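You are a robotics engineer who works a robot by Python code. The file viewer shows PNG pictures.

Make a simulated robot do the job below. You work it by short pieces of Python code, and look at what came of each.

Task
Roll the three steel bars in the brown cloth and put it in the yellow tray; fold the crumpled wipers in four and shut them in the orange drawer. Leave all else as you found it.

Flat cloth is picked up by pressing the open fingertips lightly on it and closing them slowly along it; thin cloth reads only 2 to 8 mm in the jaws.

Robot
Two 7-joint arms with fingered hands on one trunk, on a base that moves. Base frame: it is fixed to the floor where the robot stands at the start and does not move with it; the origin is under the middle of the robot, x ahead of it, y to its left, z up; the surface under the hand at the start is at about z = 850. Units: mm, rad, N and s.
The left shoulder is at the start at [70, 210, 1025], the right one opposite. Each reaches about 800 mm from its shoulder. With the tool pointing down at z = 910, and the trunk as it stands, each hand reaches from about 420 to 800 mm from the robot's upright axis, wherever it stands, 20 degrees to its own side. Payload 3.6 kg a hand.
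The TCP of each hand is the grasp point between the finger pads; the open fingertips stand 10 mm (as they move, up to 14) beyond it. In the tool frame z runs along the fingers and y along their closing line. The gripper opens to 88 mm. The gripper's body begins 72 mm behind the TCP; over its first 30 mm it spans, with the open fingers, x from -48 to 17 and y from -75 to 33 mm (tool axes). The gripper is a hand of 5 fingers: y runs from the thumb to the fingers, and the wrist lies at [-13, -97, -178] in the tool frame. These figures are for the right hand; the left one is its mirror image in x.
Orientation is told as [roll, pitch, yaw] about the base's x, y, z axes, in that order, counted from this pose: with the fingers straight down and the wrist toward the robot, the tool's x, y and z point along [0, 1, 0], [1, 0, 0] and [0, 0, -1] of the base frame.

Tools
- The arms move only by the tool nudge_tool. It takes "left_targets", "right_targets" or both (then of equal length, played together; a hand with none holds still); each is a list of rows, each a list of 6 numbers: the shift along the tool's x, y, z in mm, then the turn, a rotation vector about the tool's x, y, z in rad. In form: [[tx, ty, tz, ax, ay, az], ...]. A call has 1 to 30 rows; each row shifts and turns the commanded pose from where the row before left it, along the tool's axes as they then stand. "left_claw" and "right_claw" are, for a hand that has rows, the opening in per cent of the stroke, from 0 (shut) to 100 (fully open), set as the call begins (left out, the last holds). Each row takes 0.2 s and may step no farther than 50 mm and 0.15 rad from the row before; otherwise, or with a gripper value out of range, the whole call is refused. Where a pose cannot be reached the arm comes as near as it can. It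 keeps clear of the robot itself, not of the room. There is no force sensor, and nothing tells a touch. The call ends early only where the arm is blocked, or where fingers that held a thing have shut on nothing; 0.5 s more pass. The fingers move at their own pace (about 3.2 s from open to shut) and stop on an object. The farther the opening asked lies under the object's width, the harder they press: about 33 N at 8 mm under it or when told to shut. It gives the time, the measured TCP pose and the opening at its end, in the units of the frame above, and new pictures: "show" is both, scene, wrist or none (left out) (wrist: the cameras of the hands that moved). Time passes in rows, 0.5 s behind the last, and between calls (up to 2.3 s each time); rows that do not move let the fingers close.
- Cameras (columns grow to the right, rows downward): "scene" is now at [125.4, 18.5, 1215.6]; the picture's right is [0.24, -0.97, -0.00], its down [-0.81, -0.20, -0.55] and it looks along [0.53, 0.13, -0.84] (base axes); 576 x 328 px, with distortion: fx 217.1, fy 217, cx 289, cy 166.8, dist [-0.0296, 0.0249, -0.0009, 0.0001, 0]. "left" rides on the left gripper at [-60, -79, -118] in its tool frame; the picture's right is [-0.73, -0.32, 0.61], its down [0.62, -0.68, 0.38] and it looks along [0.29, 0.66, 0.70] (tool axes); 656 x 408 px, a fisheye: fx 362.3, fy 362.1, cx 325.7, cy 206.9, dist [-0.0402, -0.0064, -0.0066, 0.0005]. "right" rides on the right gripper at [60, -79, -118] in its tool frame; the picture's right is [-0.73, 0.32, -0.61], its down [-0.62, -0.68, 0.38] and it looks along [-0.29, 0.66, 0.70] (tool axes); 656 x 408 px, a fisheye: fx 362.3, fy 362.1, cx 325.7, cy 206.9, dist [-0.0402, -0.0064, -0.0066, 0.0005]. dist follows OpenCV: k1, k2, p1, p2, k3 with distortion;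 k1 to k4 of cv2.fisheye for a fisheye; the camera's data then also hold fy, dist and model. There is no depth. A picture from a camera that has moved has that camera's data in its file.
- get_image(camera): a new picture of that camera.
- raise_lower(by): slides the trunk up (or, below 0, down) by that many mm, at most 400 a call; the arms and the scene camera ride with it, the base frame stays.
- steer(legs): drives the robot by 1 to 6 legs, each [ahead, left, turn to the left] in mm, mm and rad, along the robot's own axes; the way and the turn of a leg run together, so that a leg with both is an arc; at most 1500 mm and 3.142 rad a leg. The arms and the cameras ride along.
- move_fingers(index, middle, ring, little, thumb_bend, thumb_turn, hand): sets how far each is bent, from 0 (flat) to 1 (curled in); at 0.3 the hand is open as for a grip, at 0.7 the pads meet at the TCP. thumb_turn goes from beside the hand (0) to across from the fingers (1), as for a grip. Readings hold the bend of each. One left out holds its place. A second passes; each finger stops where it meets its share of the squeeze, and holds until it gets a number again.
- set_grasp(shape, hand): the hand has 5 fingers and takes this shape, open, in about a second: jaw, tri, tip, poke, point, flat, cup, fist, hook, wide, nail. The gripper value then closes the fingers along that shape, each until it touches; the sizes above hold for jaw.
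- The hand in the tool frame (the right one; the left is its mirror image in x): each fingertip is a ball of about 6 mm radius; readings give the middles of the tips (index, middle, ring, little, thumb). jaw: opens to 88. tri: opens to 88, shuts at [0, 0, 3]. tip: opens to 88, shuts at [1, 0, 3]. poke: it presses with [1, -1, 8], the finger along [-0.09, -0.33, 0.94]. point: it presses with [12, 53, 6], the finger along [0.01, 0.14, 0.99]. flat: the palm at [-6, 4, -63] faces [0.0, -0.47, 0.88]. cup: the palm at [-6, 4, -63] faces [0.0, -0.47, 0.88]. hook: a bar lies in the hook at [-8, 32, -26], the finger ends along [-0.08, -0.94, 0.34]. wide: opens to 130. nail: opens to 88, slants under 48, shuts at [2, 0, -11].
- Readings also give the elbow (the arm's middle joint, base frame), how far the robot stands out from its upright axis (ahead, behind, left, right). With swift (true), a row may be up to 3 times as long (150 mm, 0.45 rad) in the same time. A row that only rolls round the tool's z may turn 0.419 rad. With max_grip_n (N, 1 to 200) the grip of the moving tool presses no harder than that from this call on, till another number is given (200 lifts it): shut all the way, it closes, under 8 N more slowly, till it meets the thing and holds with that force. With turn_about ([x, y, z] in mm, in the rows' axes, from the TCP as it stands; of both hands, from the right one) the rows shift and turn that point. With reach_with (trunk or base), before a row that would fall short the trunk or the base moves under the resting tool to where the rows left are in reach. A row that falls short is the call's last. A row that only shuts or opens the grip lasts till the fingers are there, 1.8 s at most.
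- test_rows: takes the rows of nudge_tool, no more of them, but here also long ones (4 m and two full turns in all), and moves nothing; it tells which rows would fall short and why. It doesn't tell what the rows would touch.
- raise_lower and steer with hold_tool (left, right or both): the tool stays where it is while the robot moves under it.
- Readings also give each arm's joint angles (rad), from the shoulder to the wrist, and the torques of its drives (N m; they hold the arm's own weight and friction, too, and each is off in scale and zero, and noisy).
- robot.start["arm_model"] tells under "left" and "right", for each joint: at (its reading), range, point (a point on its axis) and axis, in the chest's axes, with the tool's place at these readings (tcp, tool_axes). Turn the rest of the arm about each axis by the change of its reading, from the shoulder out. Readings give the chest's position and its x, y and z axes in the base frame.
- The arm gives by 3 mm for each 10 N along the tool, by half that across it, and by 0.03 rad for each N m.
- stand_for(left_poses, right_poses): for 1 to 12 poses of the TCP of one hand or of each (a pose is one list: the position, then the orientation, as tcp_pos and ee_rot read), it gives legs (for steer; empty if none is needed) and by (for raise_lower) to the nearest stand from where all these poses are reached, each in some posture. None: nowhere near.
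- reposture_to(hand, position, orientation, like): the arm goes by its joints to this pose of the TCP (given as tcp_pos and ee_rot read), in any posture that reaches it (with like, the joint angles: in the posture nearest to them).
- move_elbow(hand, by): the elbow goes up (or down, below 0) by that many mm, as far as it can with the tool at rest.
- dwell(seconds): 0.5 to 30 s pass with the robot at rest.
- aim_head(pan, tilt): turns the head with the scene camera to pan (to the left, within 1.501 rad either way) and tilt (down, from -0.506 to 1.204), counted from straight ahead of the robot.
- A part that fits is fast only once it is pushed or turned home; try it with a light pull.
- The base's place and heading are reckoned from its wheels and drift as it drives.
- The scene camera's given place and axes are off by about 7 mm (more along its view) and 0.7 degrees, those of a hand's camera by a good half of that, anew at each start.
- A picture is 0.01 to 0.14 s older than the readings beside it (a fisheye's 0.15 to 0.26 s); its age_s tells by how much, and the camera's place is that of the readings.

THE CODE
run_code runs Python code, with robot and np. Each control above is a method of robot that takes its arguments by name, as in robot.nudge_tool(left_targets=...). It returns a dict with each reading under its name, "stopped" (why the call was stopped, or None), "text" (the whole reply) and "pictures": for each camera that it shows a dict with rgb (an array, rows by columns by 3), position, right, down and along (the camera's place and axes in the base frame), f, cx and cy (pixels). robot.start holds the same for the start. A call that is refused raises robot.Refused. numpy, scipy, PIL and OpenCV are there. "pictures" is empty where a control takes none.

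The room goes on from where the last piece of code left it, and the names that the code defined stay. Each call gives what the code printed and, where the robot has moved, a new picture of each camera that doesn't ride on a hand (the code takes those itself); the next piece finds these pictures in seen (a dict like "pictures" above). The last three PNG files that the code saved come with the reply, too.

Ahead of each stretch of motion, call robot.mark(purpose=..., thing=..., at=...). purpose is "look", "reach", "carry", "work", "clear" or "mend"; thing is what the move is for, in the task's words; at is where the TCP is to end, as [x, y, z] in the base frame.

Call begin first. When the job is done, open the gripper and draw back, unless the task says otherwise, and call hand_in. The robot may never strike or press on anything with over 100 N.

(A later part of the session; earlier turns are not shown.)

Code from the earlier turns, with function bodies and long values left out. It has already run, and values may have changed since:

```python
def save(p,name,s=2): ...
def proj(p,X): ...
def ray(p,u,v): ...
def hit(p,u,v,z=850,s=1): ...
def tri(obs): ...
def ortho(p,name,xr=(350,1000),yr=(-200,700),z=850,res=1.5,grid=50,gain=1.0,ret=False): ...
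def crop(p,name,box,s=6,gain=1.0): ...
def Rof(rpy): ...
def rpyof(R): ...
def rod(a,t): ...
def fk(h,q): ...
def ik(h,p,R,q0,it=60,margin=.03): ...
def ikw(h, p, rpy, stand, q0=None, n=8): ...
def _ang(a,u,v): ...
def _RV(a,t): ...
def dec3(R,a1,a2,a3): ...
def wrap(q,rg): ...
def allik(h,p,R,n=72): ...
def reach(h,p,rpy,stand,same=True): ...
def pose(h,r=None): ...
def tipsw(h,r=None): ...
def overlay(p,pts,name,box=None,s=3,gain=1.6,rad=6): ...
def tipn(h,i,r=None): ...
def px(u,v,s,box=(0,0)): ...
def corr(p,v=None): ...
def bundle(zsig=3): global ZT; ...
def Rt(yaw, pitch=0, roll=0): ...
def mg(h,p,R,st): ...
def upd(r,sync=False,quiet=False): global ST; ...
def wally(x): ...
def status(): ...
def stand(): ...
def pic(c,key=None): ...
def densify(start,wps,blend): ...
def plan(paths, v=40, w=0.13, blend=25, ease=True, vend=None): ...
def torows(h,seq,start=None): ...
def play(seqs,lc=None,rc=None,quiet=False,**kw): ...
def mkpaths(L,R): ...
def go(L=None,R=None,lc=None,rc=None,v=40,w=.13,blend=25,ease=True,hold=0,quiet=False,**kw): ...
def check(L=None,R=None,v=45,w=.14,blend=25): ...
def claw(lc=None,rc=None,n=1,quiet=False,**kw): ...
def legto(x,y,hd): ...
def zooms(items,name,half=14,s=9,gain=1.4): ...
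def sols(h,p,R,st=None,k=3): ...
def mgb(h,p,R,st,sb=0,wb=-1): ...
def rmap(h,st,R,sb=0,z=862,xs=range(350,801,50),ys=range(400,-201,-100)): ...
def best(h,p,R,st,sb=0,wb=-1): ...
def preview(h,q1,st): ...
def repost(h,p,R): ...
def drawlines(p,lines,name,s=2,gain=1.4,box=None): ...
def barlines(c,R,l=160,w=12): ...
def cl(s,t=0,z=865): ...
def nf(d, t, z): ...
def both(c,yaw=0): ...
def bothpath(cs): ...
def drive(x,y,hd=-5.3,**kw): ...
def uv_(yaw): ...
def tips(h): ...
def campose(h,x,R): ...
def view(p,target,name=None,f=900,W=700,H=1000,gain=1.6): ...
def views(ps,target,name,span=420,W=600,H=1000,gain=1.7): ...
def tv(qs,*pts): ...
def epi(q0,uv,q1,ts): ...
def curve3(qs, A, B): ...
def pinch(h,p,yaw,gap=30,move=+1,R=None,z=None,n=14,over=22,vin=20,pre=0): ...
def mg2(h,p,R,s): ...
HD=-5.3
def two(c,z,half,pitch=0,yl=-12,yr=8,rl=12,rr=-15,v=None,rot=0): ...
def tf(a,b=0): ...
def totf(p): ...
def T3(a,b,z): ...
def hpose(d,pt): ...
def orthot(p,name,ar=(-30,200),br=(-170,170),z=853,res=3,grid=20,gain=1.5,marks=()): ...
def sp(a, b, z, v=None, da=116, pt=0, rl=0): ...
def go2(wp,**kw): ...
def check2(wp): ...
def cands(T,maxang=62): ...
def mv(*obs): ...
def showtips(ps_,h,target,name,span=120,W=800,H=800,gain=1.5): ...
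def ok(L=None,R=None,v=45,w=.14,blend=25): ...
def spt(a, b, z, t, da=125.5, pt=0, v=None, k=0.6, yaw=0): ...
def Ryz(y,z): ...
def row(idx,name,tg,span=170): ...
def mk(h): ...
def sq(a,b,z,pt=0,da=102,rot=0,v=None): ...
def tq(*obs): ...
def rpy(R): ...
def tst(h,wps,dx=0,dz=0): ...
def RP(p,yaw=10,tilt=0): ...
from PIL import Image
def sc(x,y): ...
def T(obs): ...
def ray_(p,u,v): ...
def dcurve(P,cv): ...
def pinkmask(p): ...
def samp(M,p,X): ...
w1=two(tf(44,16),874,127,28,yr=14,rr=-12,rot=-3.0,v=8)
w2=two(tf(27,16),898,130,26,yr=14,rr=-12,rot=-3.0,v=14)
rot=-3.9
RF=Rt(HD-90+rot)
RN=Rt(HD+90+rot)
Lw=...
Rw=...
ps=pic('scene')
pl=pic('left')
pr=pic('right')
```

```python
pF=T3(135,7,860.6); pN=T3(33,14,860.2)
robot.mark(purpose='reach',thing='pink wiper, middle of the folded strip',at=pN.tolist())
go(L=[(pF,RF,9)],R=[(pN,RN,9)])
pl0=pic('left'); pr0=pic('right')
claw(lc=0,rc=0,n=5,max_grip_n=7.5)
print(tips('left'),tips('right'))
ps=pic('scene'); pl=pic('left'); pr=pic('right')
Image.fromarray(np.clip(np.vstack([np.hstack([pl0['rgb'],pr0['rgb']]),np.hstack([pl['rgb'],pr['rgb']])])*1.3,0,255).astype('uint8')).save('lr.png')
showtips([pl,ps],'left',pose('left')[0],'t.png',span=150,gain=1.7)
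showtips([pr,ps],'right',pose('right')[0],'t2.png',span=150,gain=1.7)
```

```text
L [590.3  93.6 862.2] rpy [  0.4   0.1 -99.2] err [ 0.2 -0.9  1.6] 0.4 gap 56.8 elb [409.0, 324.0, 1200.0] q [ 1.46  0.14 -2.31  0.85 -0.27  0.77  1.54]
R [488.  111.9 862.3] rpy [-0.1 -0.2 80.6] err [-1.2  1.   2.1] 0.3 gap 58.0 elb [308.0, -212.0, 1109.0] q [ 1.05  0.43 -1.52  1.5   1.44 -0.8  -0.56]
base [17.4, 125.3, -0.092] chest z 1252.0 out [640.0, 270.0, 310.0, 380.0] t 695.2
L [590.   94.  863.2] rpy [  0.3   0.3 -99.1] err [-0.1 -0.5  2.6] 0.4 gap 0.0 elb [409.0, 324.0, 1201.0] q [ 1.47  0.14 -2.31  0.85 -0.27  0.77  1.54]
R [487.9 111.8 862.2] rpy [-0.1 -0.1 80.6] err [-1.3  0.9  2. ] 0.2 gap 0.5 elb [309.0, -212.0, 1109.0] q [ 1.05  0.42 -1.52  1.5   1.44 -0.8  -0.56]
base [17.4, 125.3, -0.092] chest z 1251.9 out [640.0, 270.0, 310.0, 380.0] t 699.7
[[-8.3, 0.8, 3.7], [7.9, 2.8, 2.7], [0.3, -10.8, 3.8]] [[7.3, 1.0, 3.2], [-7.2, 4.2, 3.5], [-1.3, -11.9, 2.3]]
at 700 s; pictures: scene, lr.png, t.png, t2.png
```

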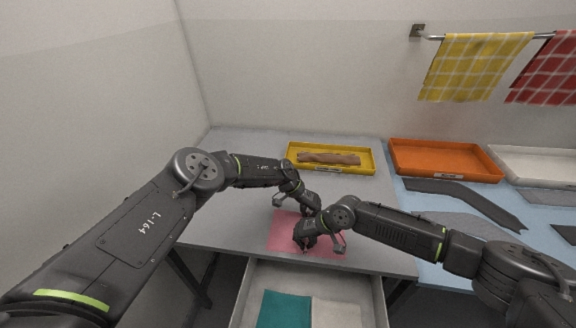

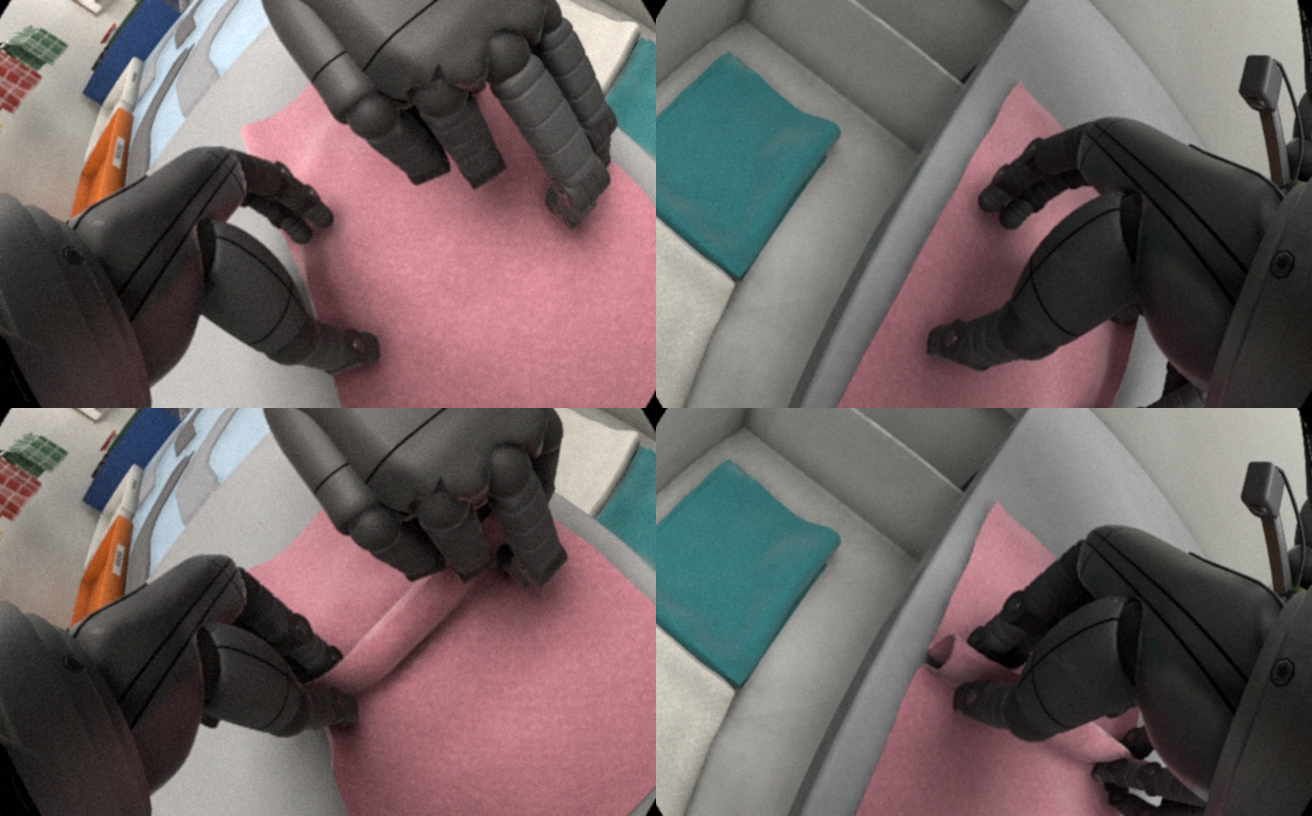

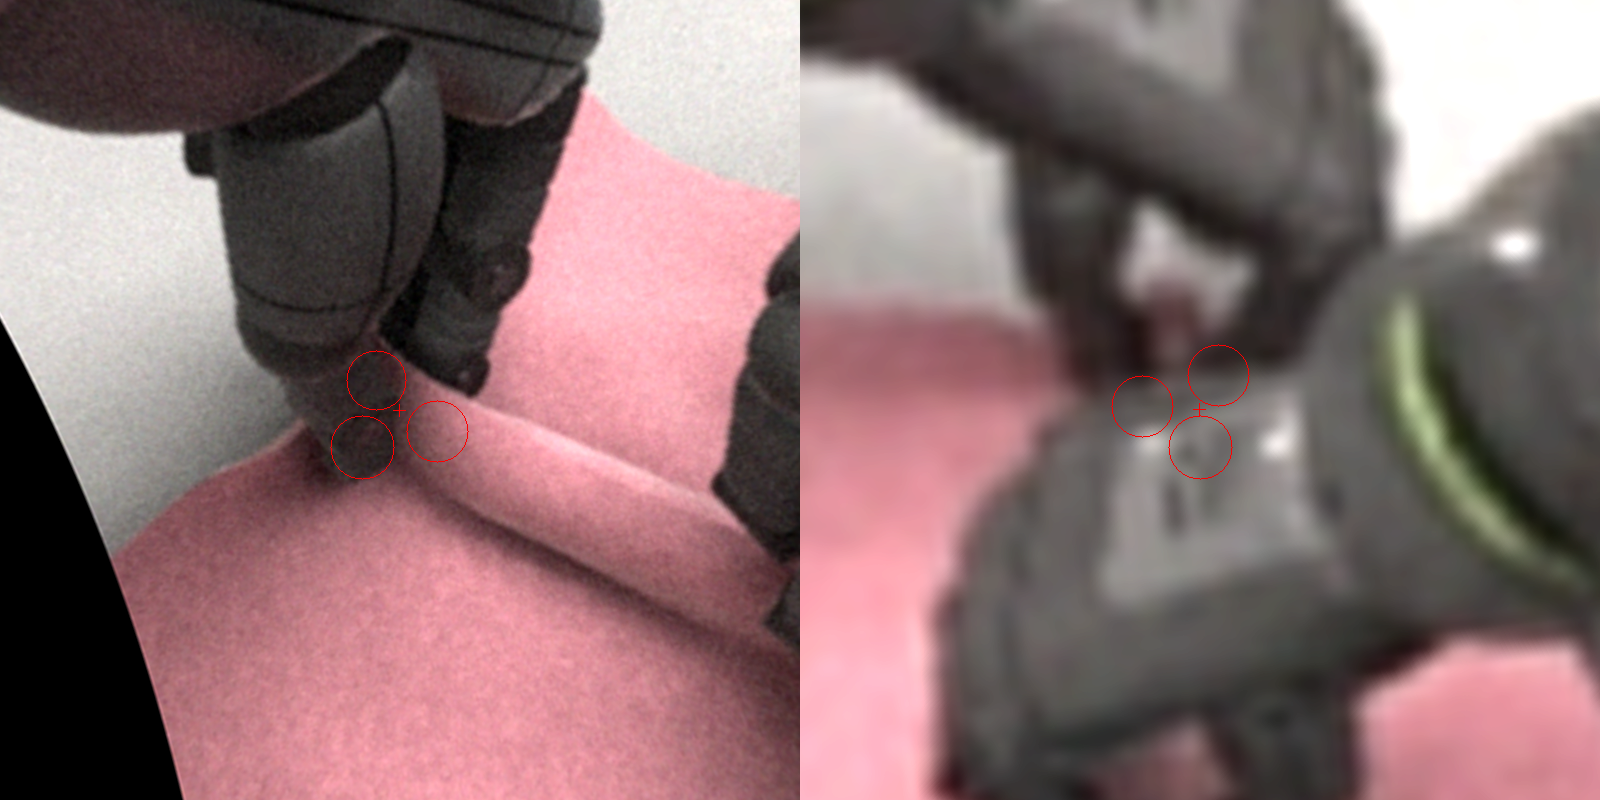

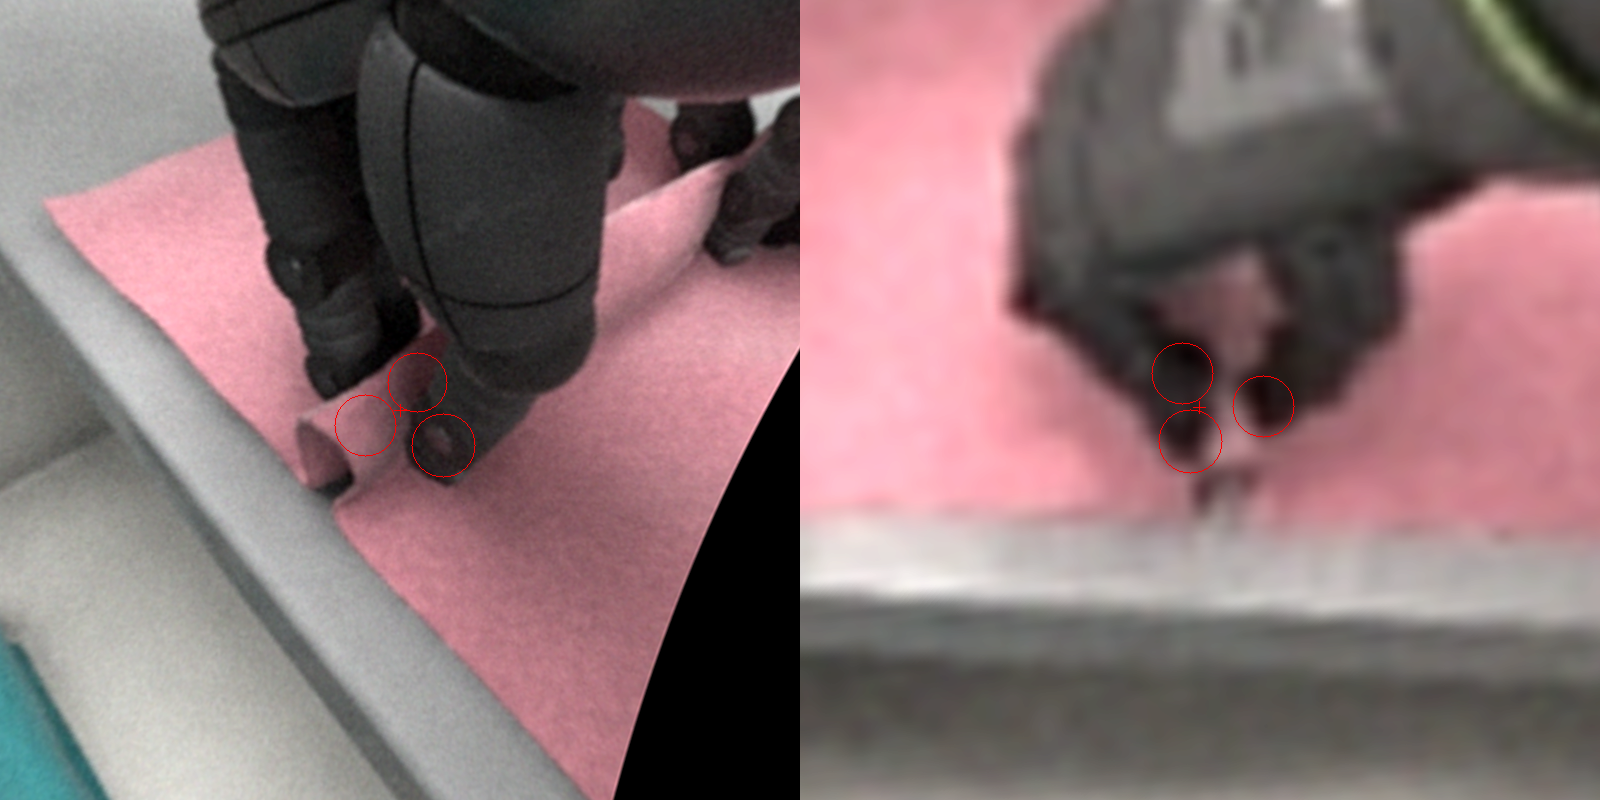

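```python
orthot(ps,'o.png',ar=(-30,220),br=(-190,200),z=855)
w=sq(33,14,900,0,102,rot=-3.9)
print([np.round(np.r_[totf(x[0]),x[0][2]],1) for x in w], np.round(rpyof(w[0][1]),3), np.round(rpyof(RF),3), np.round(rpyof(w[1][1]),3), np.round(rpyof(RN),3))
w=sq(-183,-184,856,-18)
print([np.round(np.r_[totf(x[0]),x[0][2]],1) for x in w], np.round(w[0][1],2), np.round(w[1][1],2))
```

```text
[array([134.8,   7.1, 900. ]), array([ 33.,  14., 900.])] [ 0.     0.    -1.731] [ 0.     0.    -1.731] [0.   0.   1.41] [0.   0.   1.41]
[array([ -81., -184.,  856.]), array([-183., -184.,  856.])] [[ 1.   -0.09 -0.03]
 [-0.09 -0.95 -0.31]
 [ 0.    0.31 -0.95]] [[-1.    0.09 -0.03]
 [ 0.09  0.95 -0.31]
 [ 0.   -0.31 -0.95]]
at 700 s; pictures: o.png
```

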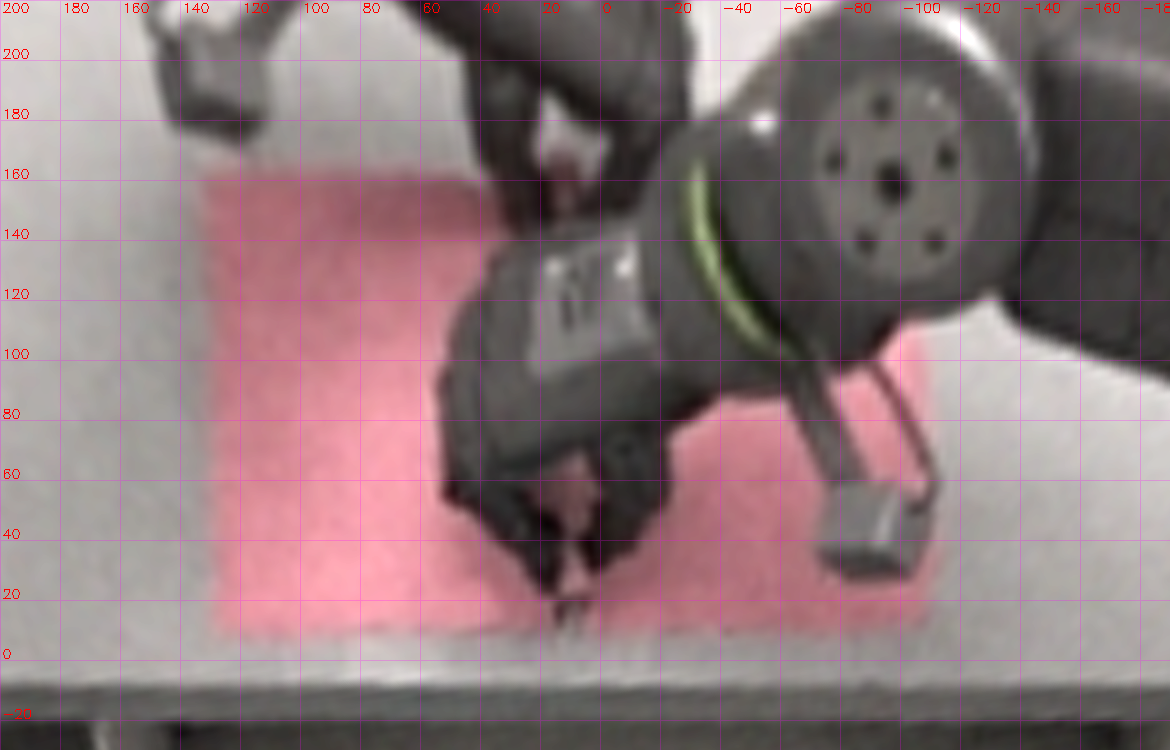

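```python
wp=[sq(33,14,900,rot=-3.9,v=22),sq(32,8,1010,rot=-2)]
ok(L=[w[0] for w in wp],R=[w[1] for w in wp])
robot.mark(purpose='carry',thing='pink wiper, lifted by its middle',at=wp[-1][1][0].tolist())
go2(wp,v=28)
print(tips('left'),tips('right'))
ps=pic('scene'); pl=pic('left'); pr=pic('right')
Image.fromarray(np.clip(np.hstack([pl['rgb'],pr['rgb']])*1.3,0,255).astype('uint8')).save('lr.png')
im=Image.fromarray(np.clip(ps['rgb'].astype(float)*1.5,0,255).astype('uint8')).crop((230,150,390,270)).resize((1280,960),Image.BICUBIC); im.save('c.png')
orthot(ps,'o.png',ar=(-260,0),br=(-230,200),z=725,res=3)
```

```text
L [ 589.    91.8 1010.9] rpy [  0.2  -0.1 -97.2] err [ 0.2 -0.2  0.9] 0.2 gap 0.0 elb [407.0, 370.0, 1299.0] q [ 1.78  0.3  -2.19  1.2  -0.47  0.81  1.89]
R [ 487.   105.6 1011.1] rpy [ 0.1 -0.1 82.7] err [-0.6  0.6  1.1] 0.2 gap 0.5 elb [324.0, -237.0, 1176.0] q [ 1.28  0.51 -1.39  1.73  1.56 -1.04 -0.41]
base [17.4, 125.3, -0.092] chest z 1252.4 out [640.0, 270.0, 360.0, 400.0] t 701.8
[[-8.3, 0.8, 3.7], [7.9, 2.8, 2.7], [0.3, -10.8, 3.8]] [[7.3, 1.0, 3.2], [-7.2, 4.2, 3.5], [-1.3, -11.9, 2.3]]
at 703 s; pictures: scene, lr.png, c.png, o.png
```

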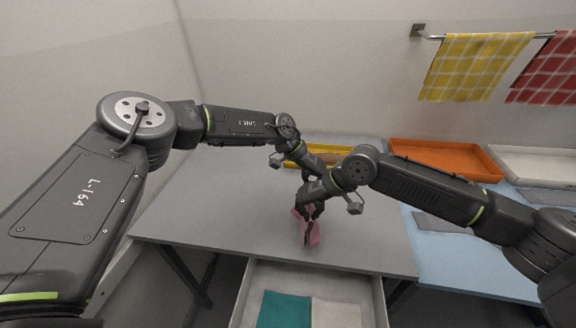

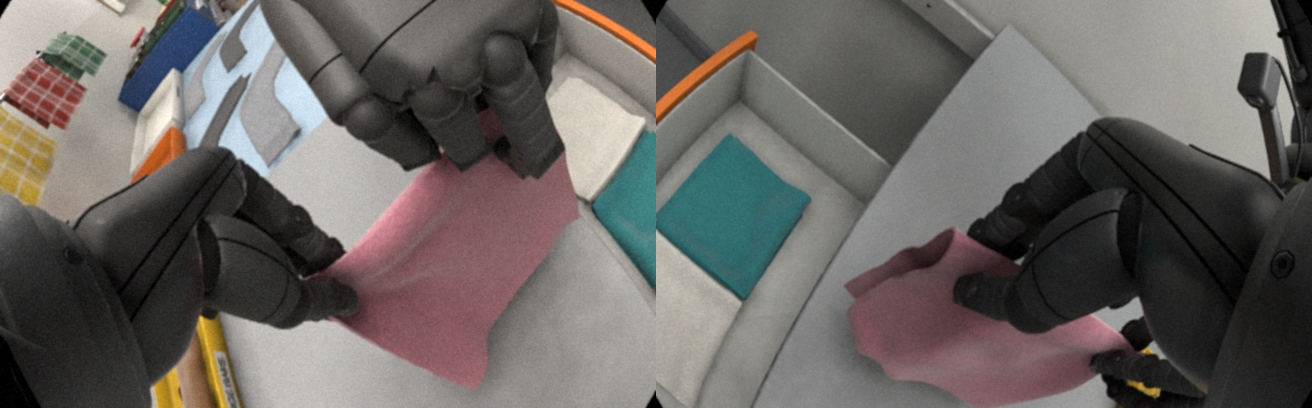

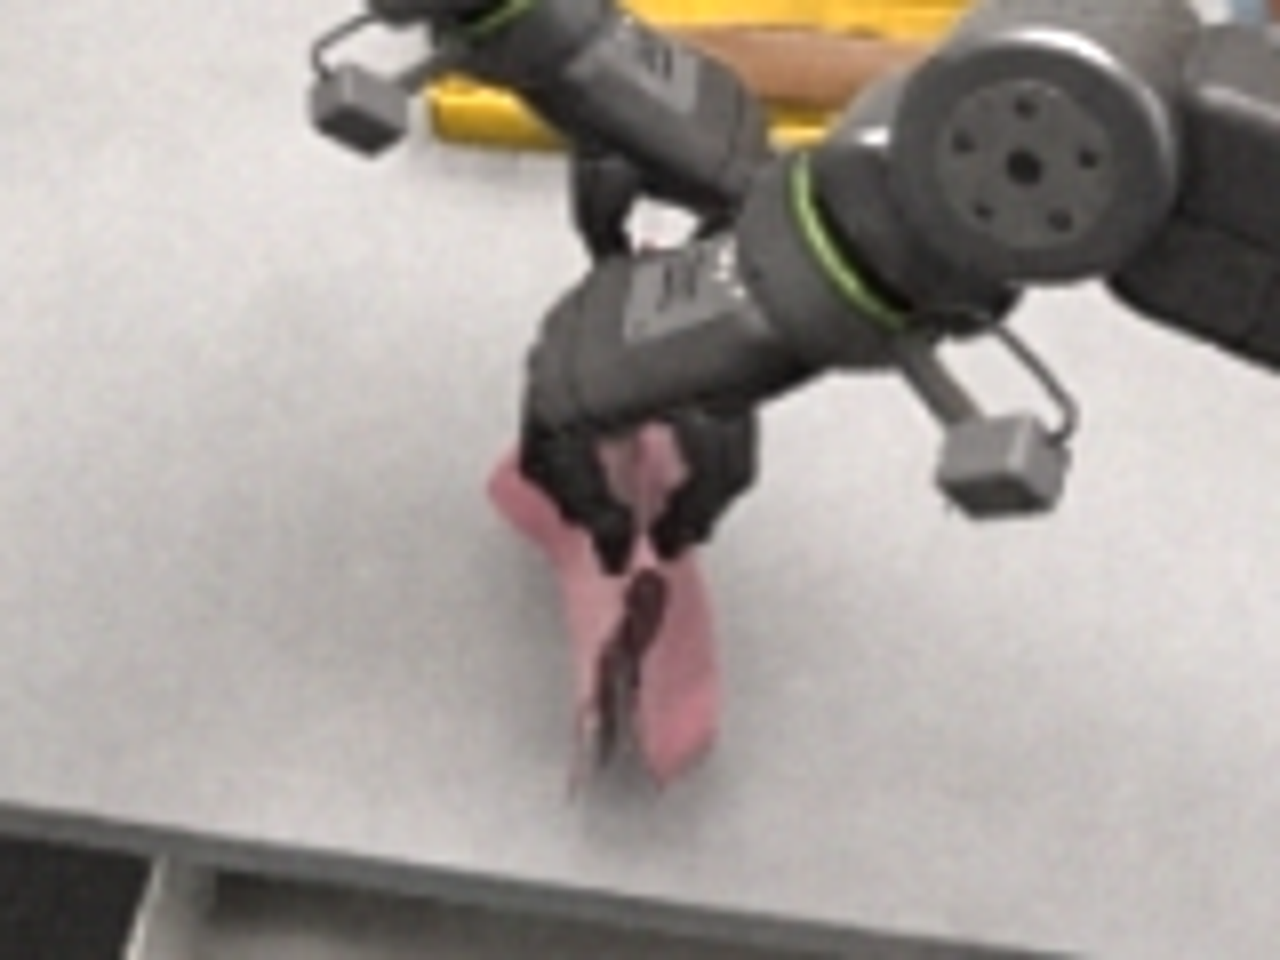

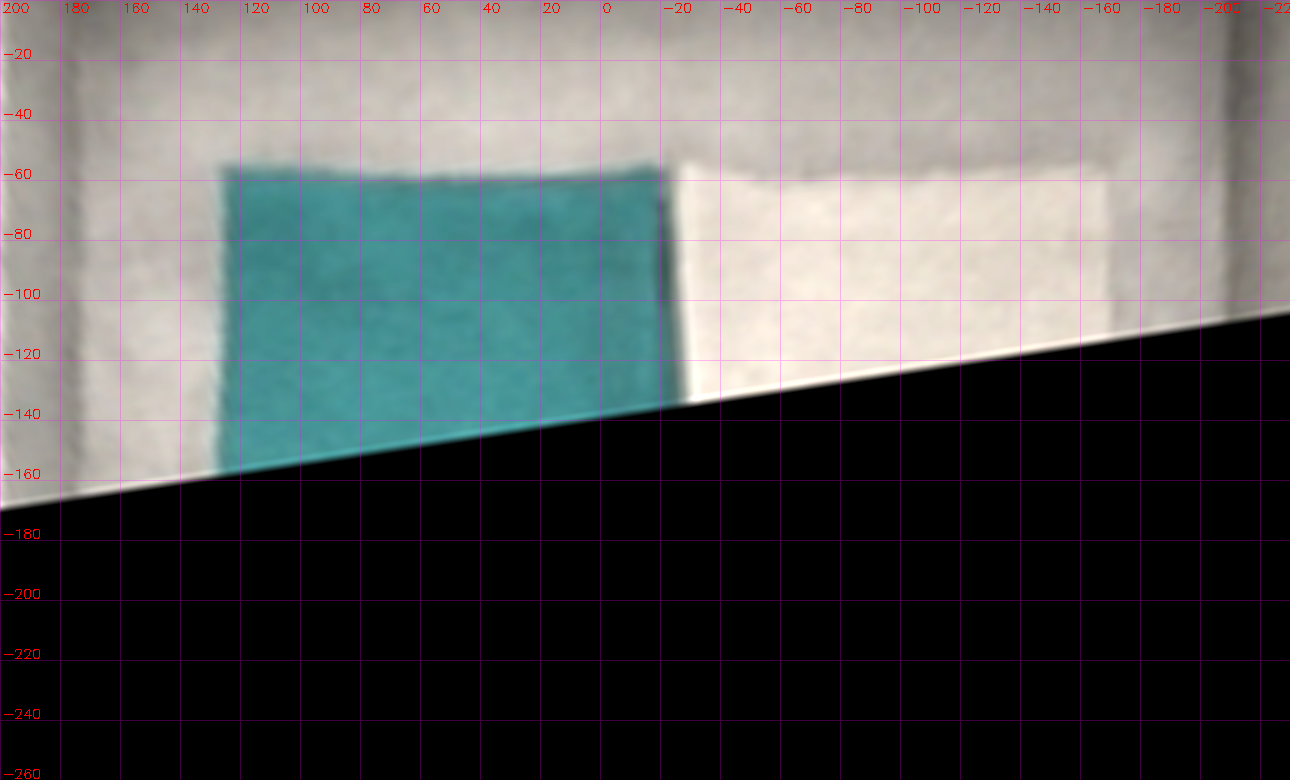

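```python
def sc2(x,y): return (230+x/8-0.44,150+y/8-0.44)
A=T([(pl,475,389),(ps,*sc2(492,490))])
B=T([(pl,579,217),(ps,*sc2(570,800)),(pr,846-656,287)])
C=T([(pr,848-656,312),(ps,*sc2(662,785))])
Image.fromarray(np.clip(pl['rgb'].astype(float)*1.4,0,255).astype('uint8')).crop((280,100,656,408)).resize((1128,924),Image.BICUBIC).save('l.png')
Image.fromarray(np.clip(pr['rgb'].astype(float)*1.5,0,255).astype('uint8')).crop((150,180,520,408)).resize((1110,684),Image.BICUBIC).save('r.png')
orthot(pr,'o.png',ar=(-260,0),br=(-100,200),z=724,res=3)
```

```text
[133.  67.] [594. 155. 894.] ([0.6, 0.6],)
[ 8. 17.] [464. 116. 884.] ([1.6, 3.2, 3.3],)
[12. -9.] [466.  90. 903.] ([3.4, 3.4],)
at 703 s; pictures: l.png, r.png, o.png
```

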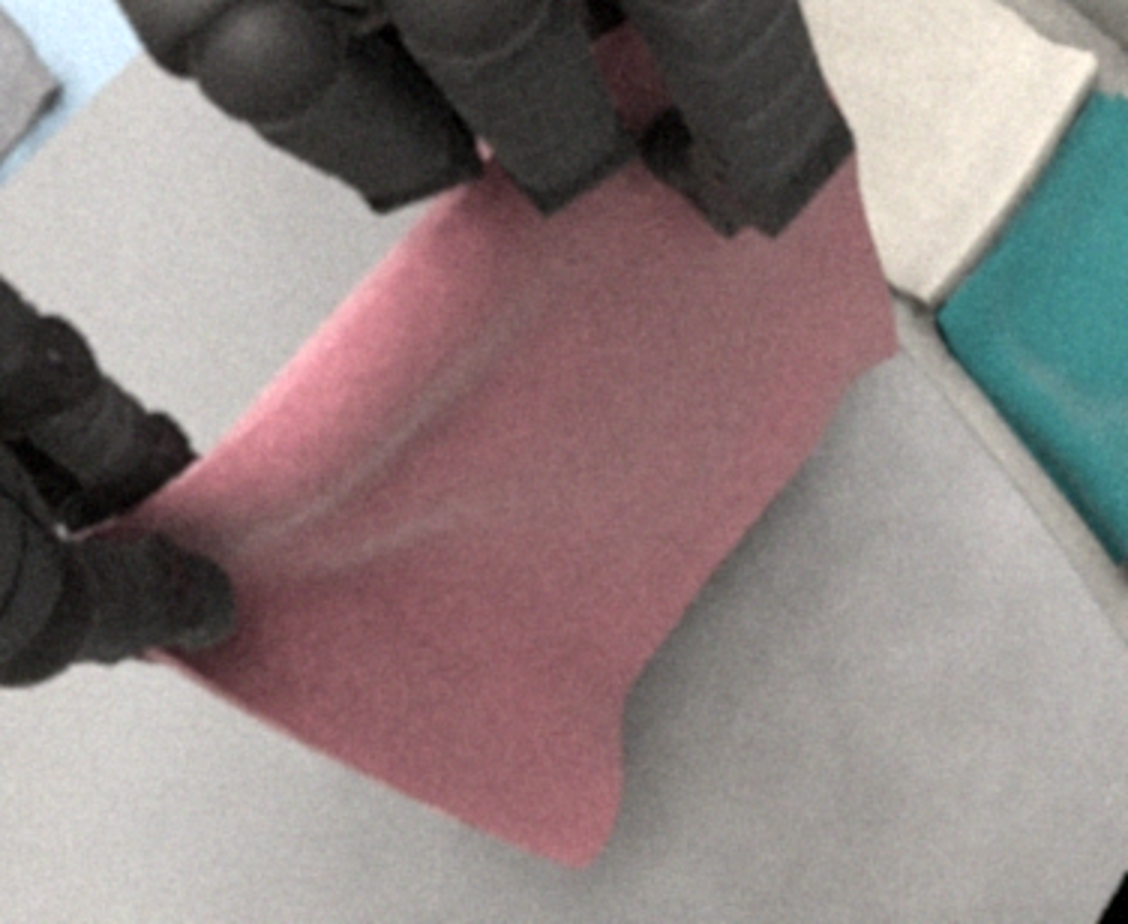

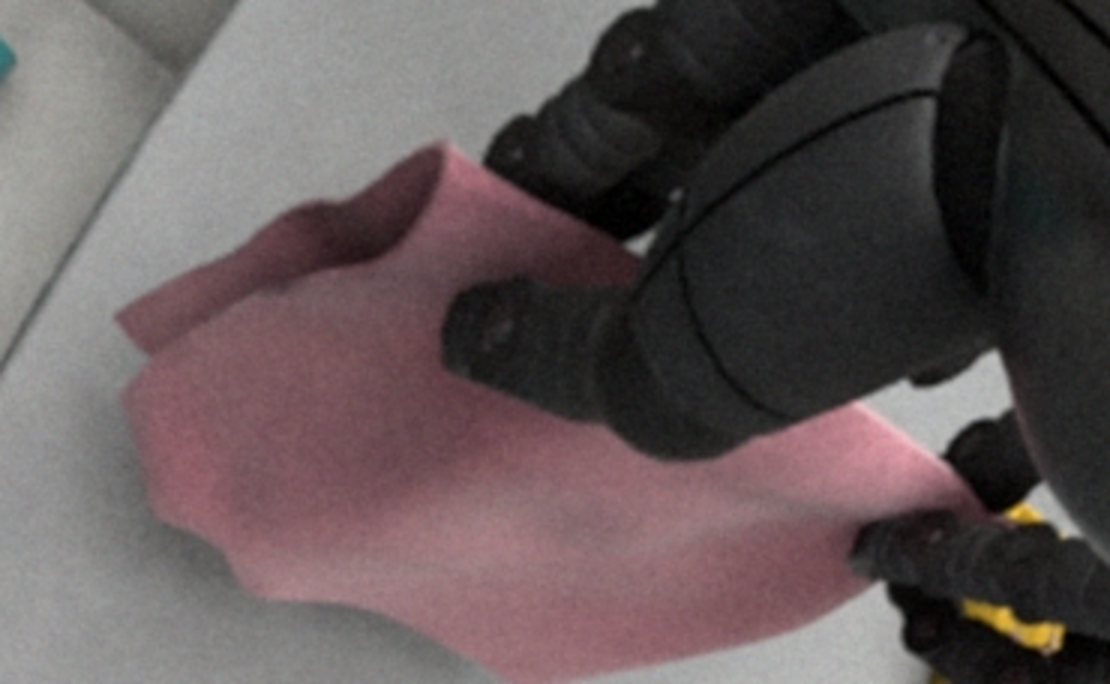

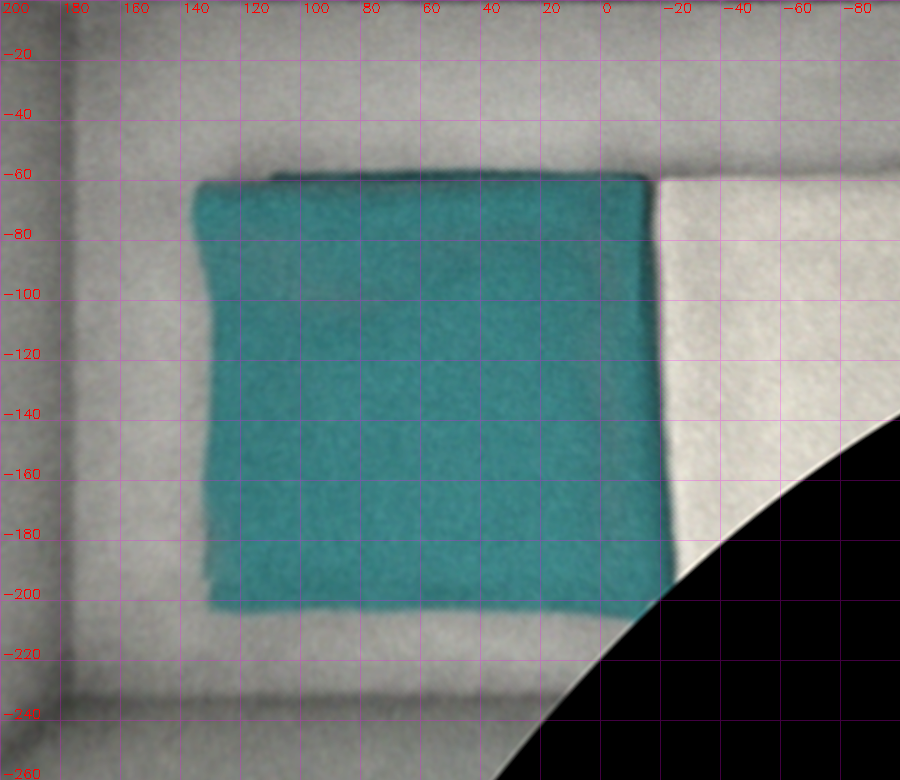

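```python
A0=-180
wp=[sq(-130,-45,1008,-3),sq(A0,-84,930,-12),sq(A0,-84,868,-20,v=22),sq(A0,-22,843,-23,v=20),sq(A0,14,822,-20,v=18)]
rest=[sq(A0,36,809,-17,v=18),sq(A0,73,770,-10,v=18),sq(A0,87,751,-8,v=12),sq(A0,101,756,-6),sq(A0,119,778,-3),sq(A0+3,120,835,0),sq(-150,100,910,0,da=135)]
ok(L=[w[0] for w in wp+rest],R=[w[1] for w in wp+rest])
robot.mark(purpose='carry',thing='pink wiper, into the orange drawer',at=wp[-1][1][0].tolist())
go2(wp,v=30)
print(tips('left'),tips('right'))
ps=pic('scene'); pl=pic('left'); pr=pic('right')
Image.fromarray(np.clip(pl['rgb'].astype(float)*1.4,0,255).astype('uint8')).resize((1312,816),Image.BICUBIC).save('l.png')
Image.fromarray(np.clip(pr['rgb'].astype(float)*1.4,0,255).astype('uint8')).resize((1312,816),Image.BICUBIC).save('r.png')
```

```text
L [378.2 121.7 822.3] rpy [ -0.1 -20.2 -95.3] err [-0.4  0.6  0.3] 0.3 gap 0.0 elb [320.0, 504.0, 1115.0] q [ 1.    0.77 -1.84  1.77 -0.9   0.29  1.68]
R [276.1 132.2 822.5] rpy [-0.1 20.2 84.7] err [-1.   1.6  0.5] 0.3 gap 0.2 elb [299.0, -186.0, 1077.0] q [ 0.97  0.34 -1.82  2.02  0.78 -1.17  0.24]
base [17.4, 125.3, -0.092] chest z 1252.3 out [420.0, 270.0, 480.0, 350.0] t 709.4
[[-8.3, 0.8, 3.7], [7.9, 2.8, 2.7], [1.1, -10.9, 4.1]] [[7.3, 1.0, 3.2], [-7.2, 4.2, 3.5], [-1.3, -11.9, 2.3]]
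at 709 s; pictures: scene, l.png, r.png
```

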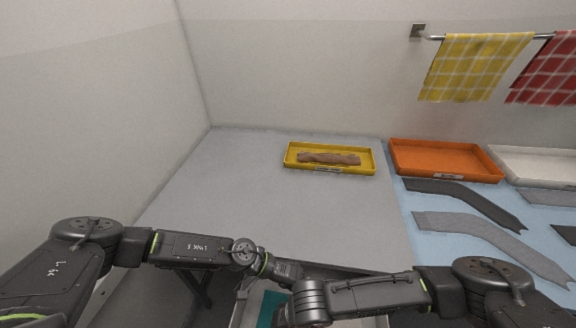

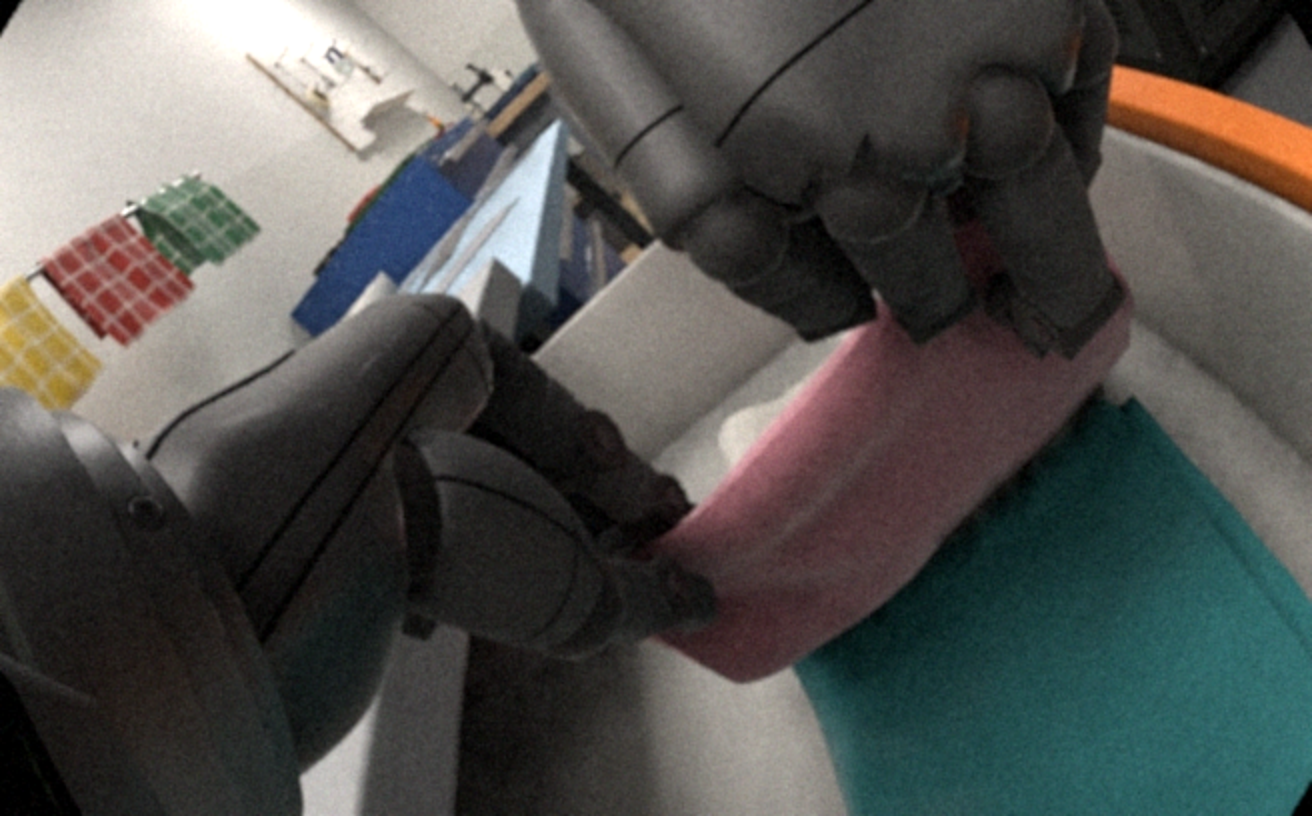

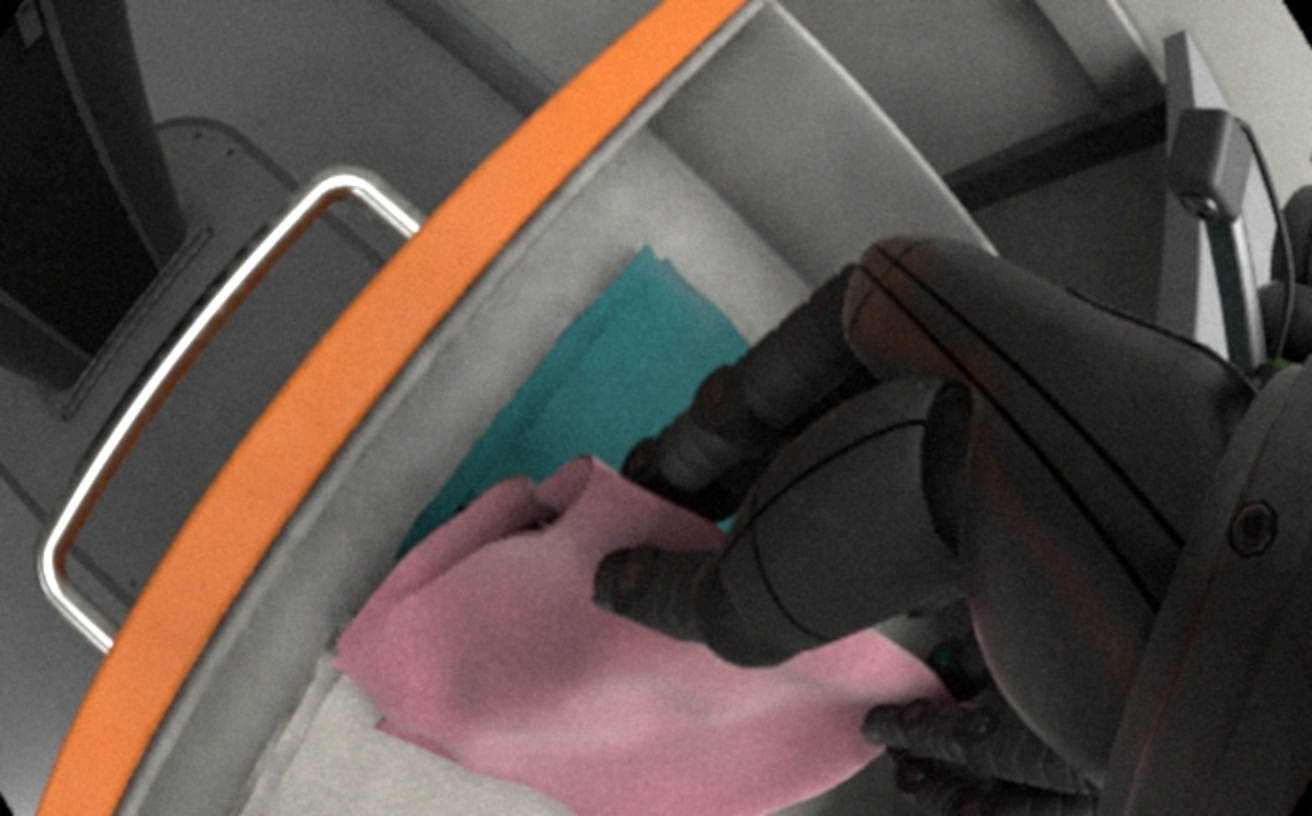

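```python
for uv in [(335,665),(378,728),(450,762),(575,815)]:
    print(uv,np.round(totf(hit(pr,uv[0]/2,uv[1]/2,z=730))))
PF=pose('left')[0]
for z in (800,780,760,745,730):
    X=hit(pl,745/2,683/2,z=z); print(z,np.round(totf(X)),round(np.linalg.norm(X-PF)), np.round(proj(pr,X)), np.round(proj(ps,X)))
Image.fromarray(np.clip(pl['rgb'].astype(float)*2.0,0,255).astype('uint8')).crop((300,140,600,380)).resize((1200,960),Image.BICUBIC).save('l.png')
orthot(pr,'o.png',ar=(-250,-20),br=(-140,160),z=730,res=4)
```

```text
(335, 665) [-204.  -57.]
(378, 728) [-182.  -66.]
(450, 762) [-156.  -64.]
(575, 815) [-106.  -60.]
800 [-78.  39.] 33 [450. 324.] [290. 292.]
780 [-66.  22.] 45 [426. 350.] [297. 291.]
760 [-55.   5.] 67 [406. 372.] [303. 290.]
745 [-46.  -8.] 87 [392. 385.] [307. 290.]
730 [-38. -21.] 107 [379. 397.] [311. 289.]
at 709 s; pictures: l.png, o.png
```

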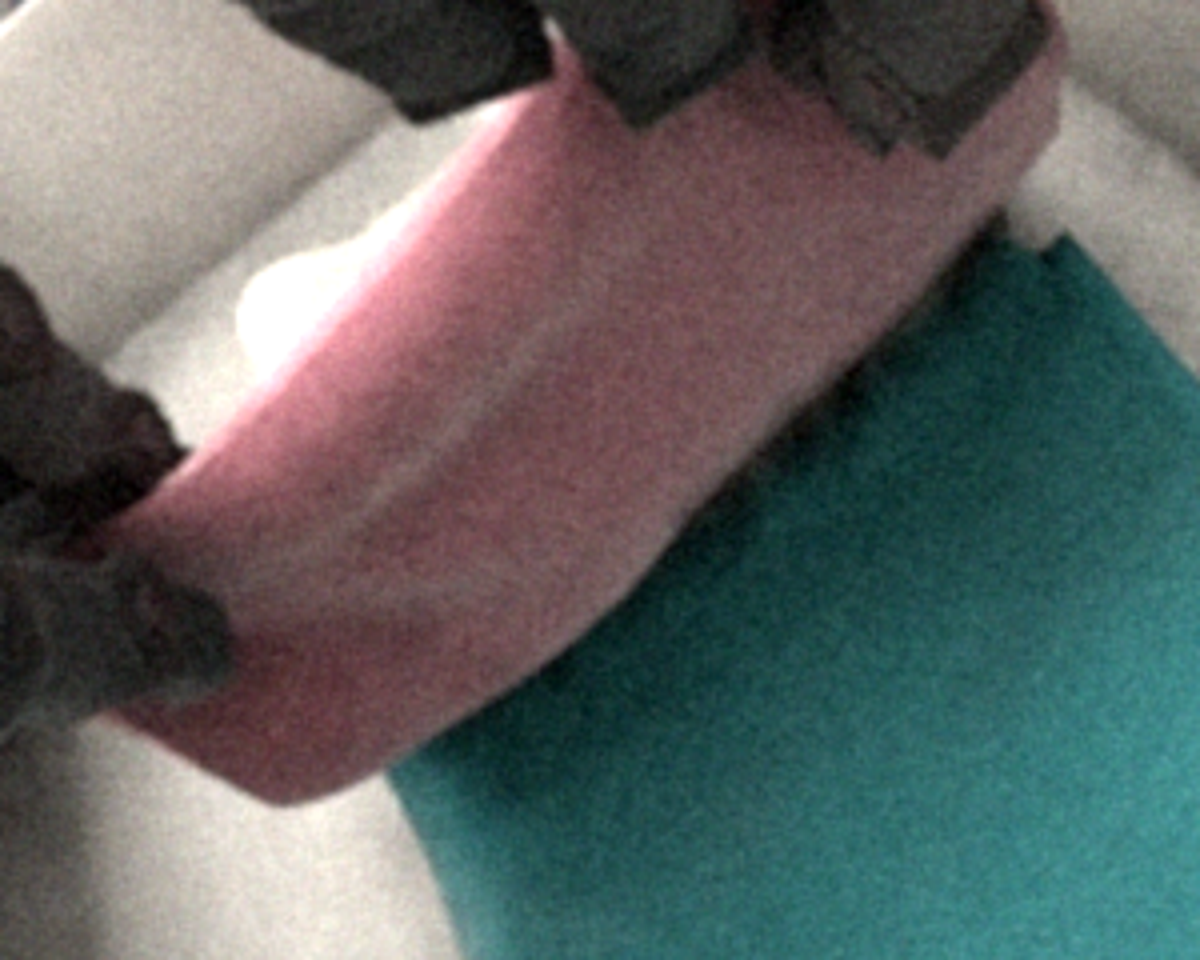

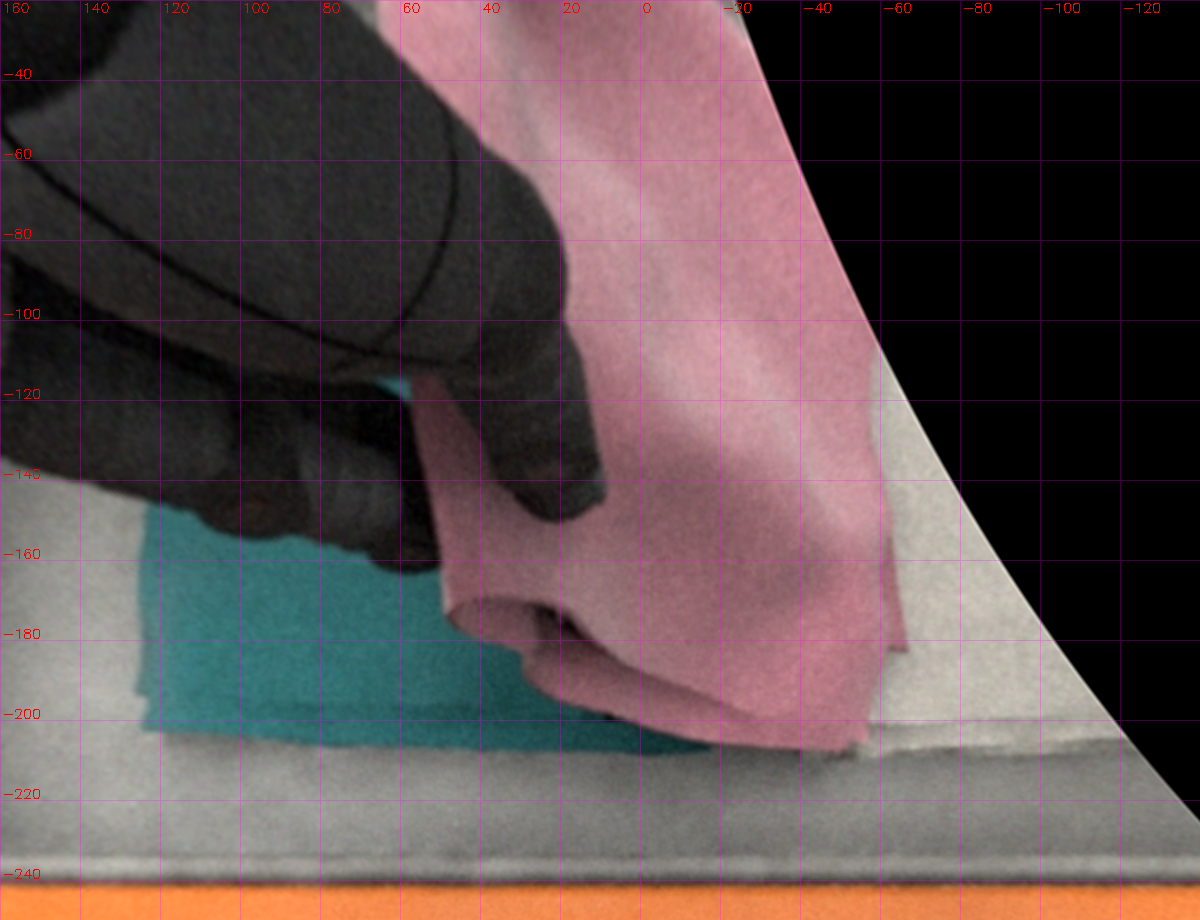

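```python
wp=[sq(A0,38,808,-17,v=18),sq(A0,74,771,-10,v=18),sq(A0,88,752,-7,v=12)]
robot.mark(purpose='carry',thing='pink wiper, into the orange drawer',at=wp[-1][1][0].tolist())
go2(wp,v=20)
print(tips('left'),tips('right'))
ps=pic('scene'); pl=pic('left'); pr=pic('right')
Image.fromarray(np.clip(pl['rgb'].astype(float)*1.4,0,255).astype('uint8')).resize((1312,816),Image.BICUBIC).save('l.png')
Image.fromarray(np.clip(pr['rgb'].astype(float)*1.4,0,255).astype('uint8')).resize((1312,816),Image.BICUBIC).save('r.png')
```

```text
L [385.9 194.2 752.1] rpy [  0.   -6.9 -95.2] err [ 0.4 -0.6  0.1] 0.1 gap 0.0 elb [326.0, 502.0, 1123.0] q [ 1.06  0.76 -2.03  1.64 -1.    0.28  1.74]
R [283.1 205.  752. ] rpy [-0.1  7.3 84.7] err [-0.8  0.7  0. ] 0.3 gap 0.2 elb [272.0, -148.0, 1032.0] q [ 0.79  0.22 -1.82  1.7   0.65 -0.82  0.15]
base [17.4, 125.3, -0.092] chest z 1252.3 out [420.0, 270.0, 480.0, 310.0] t 712.4
[[-8.3, 0.8, 3.7], [7.9, 2.8, 2.7], [1.1, -10.9, 4.1]] [[7.3, 1.0, 3.2], [-7.2, 4.2, 3.5], [-1.3, -11.9, 2.3]]
at 712 s; pictures: scene, l.png, r.png
```

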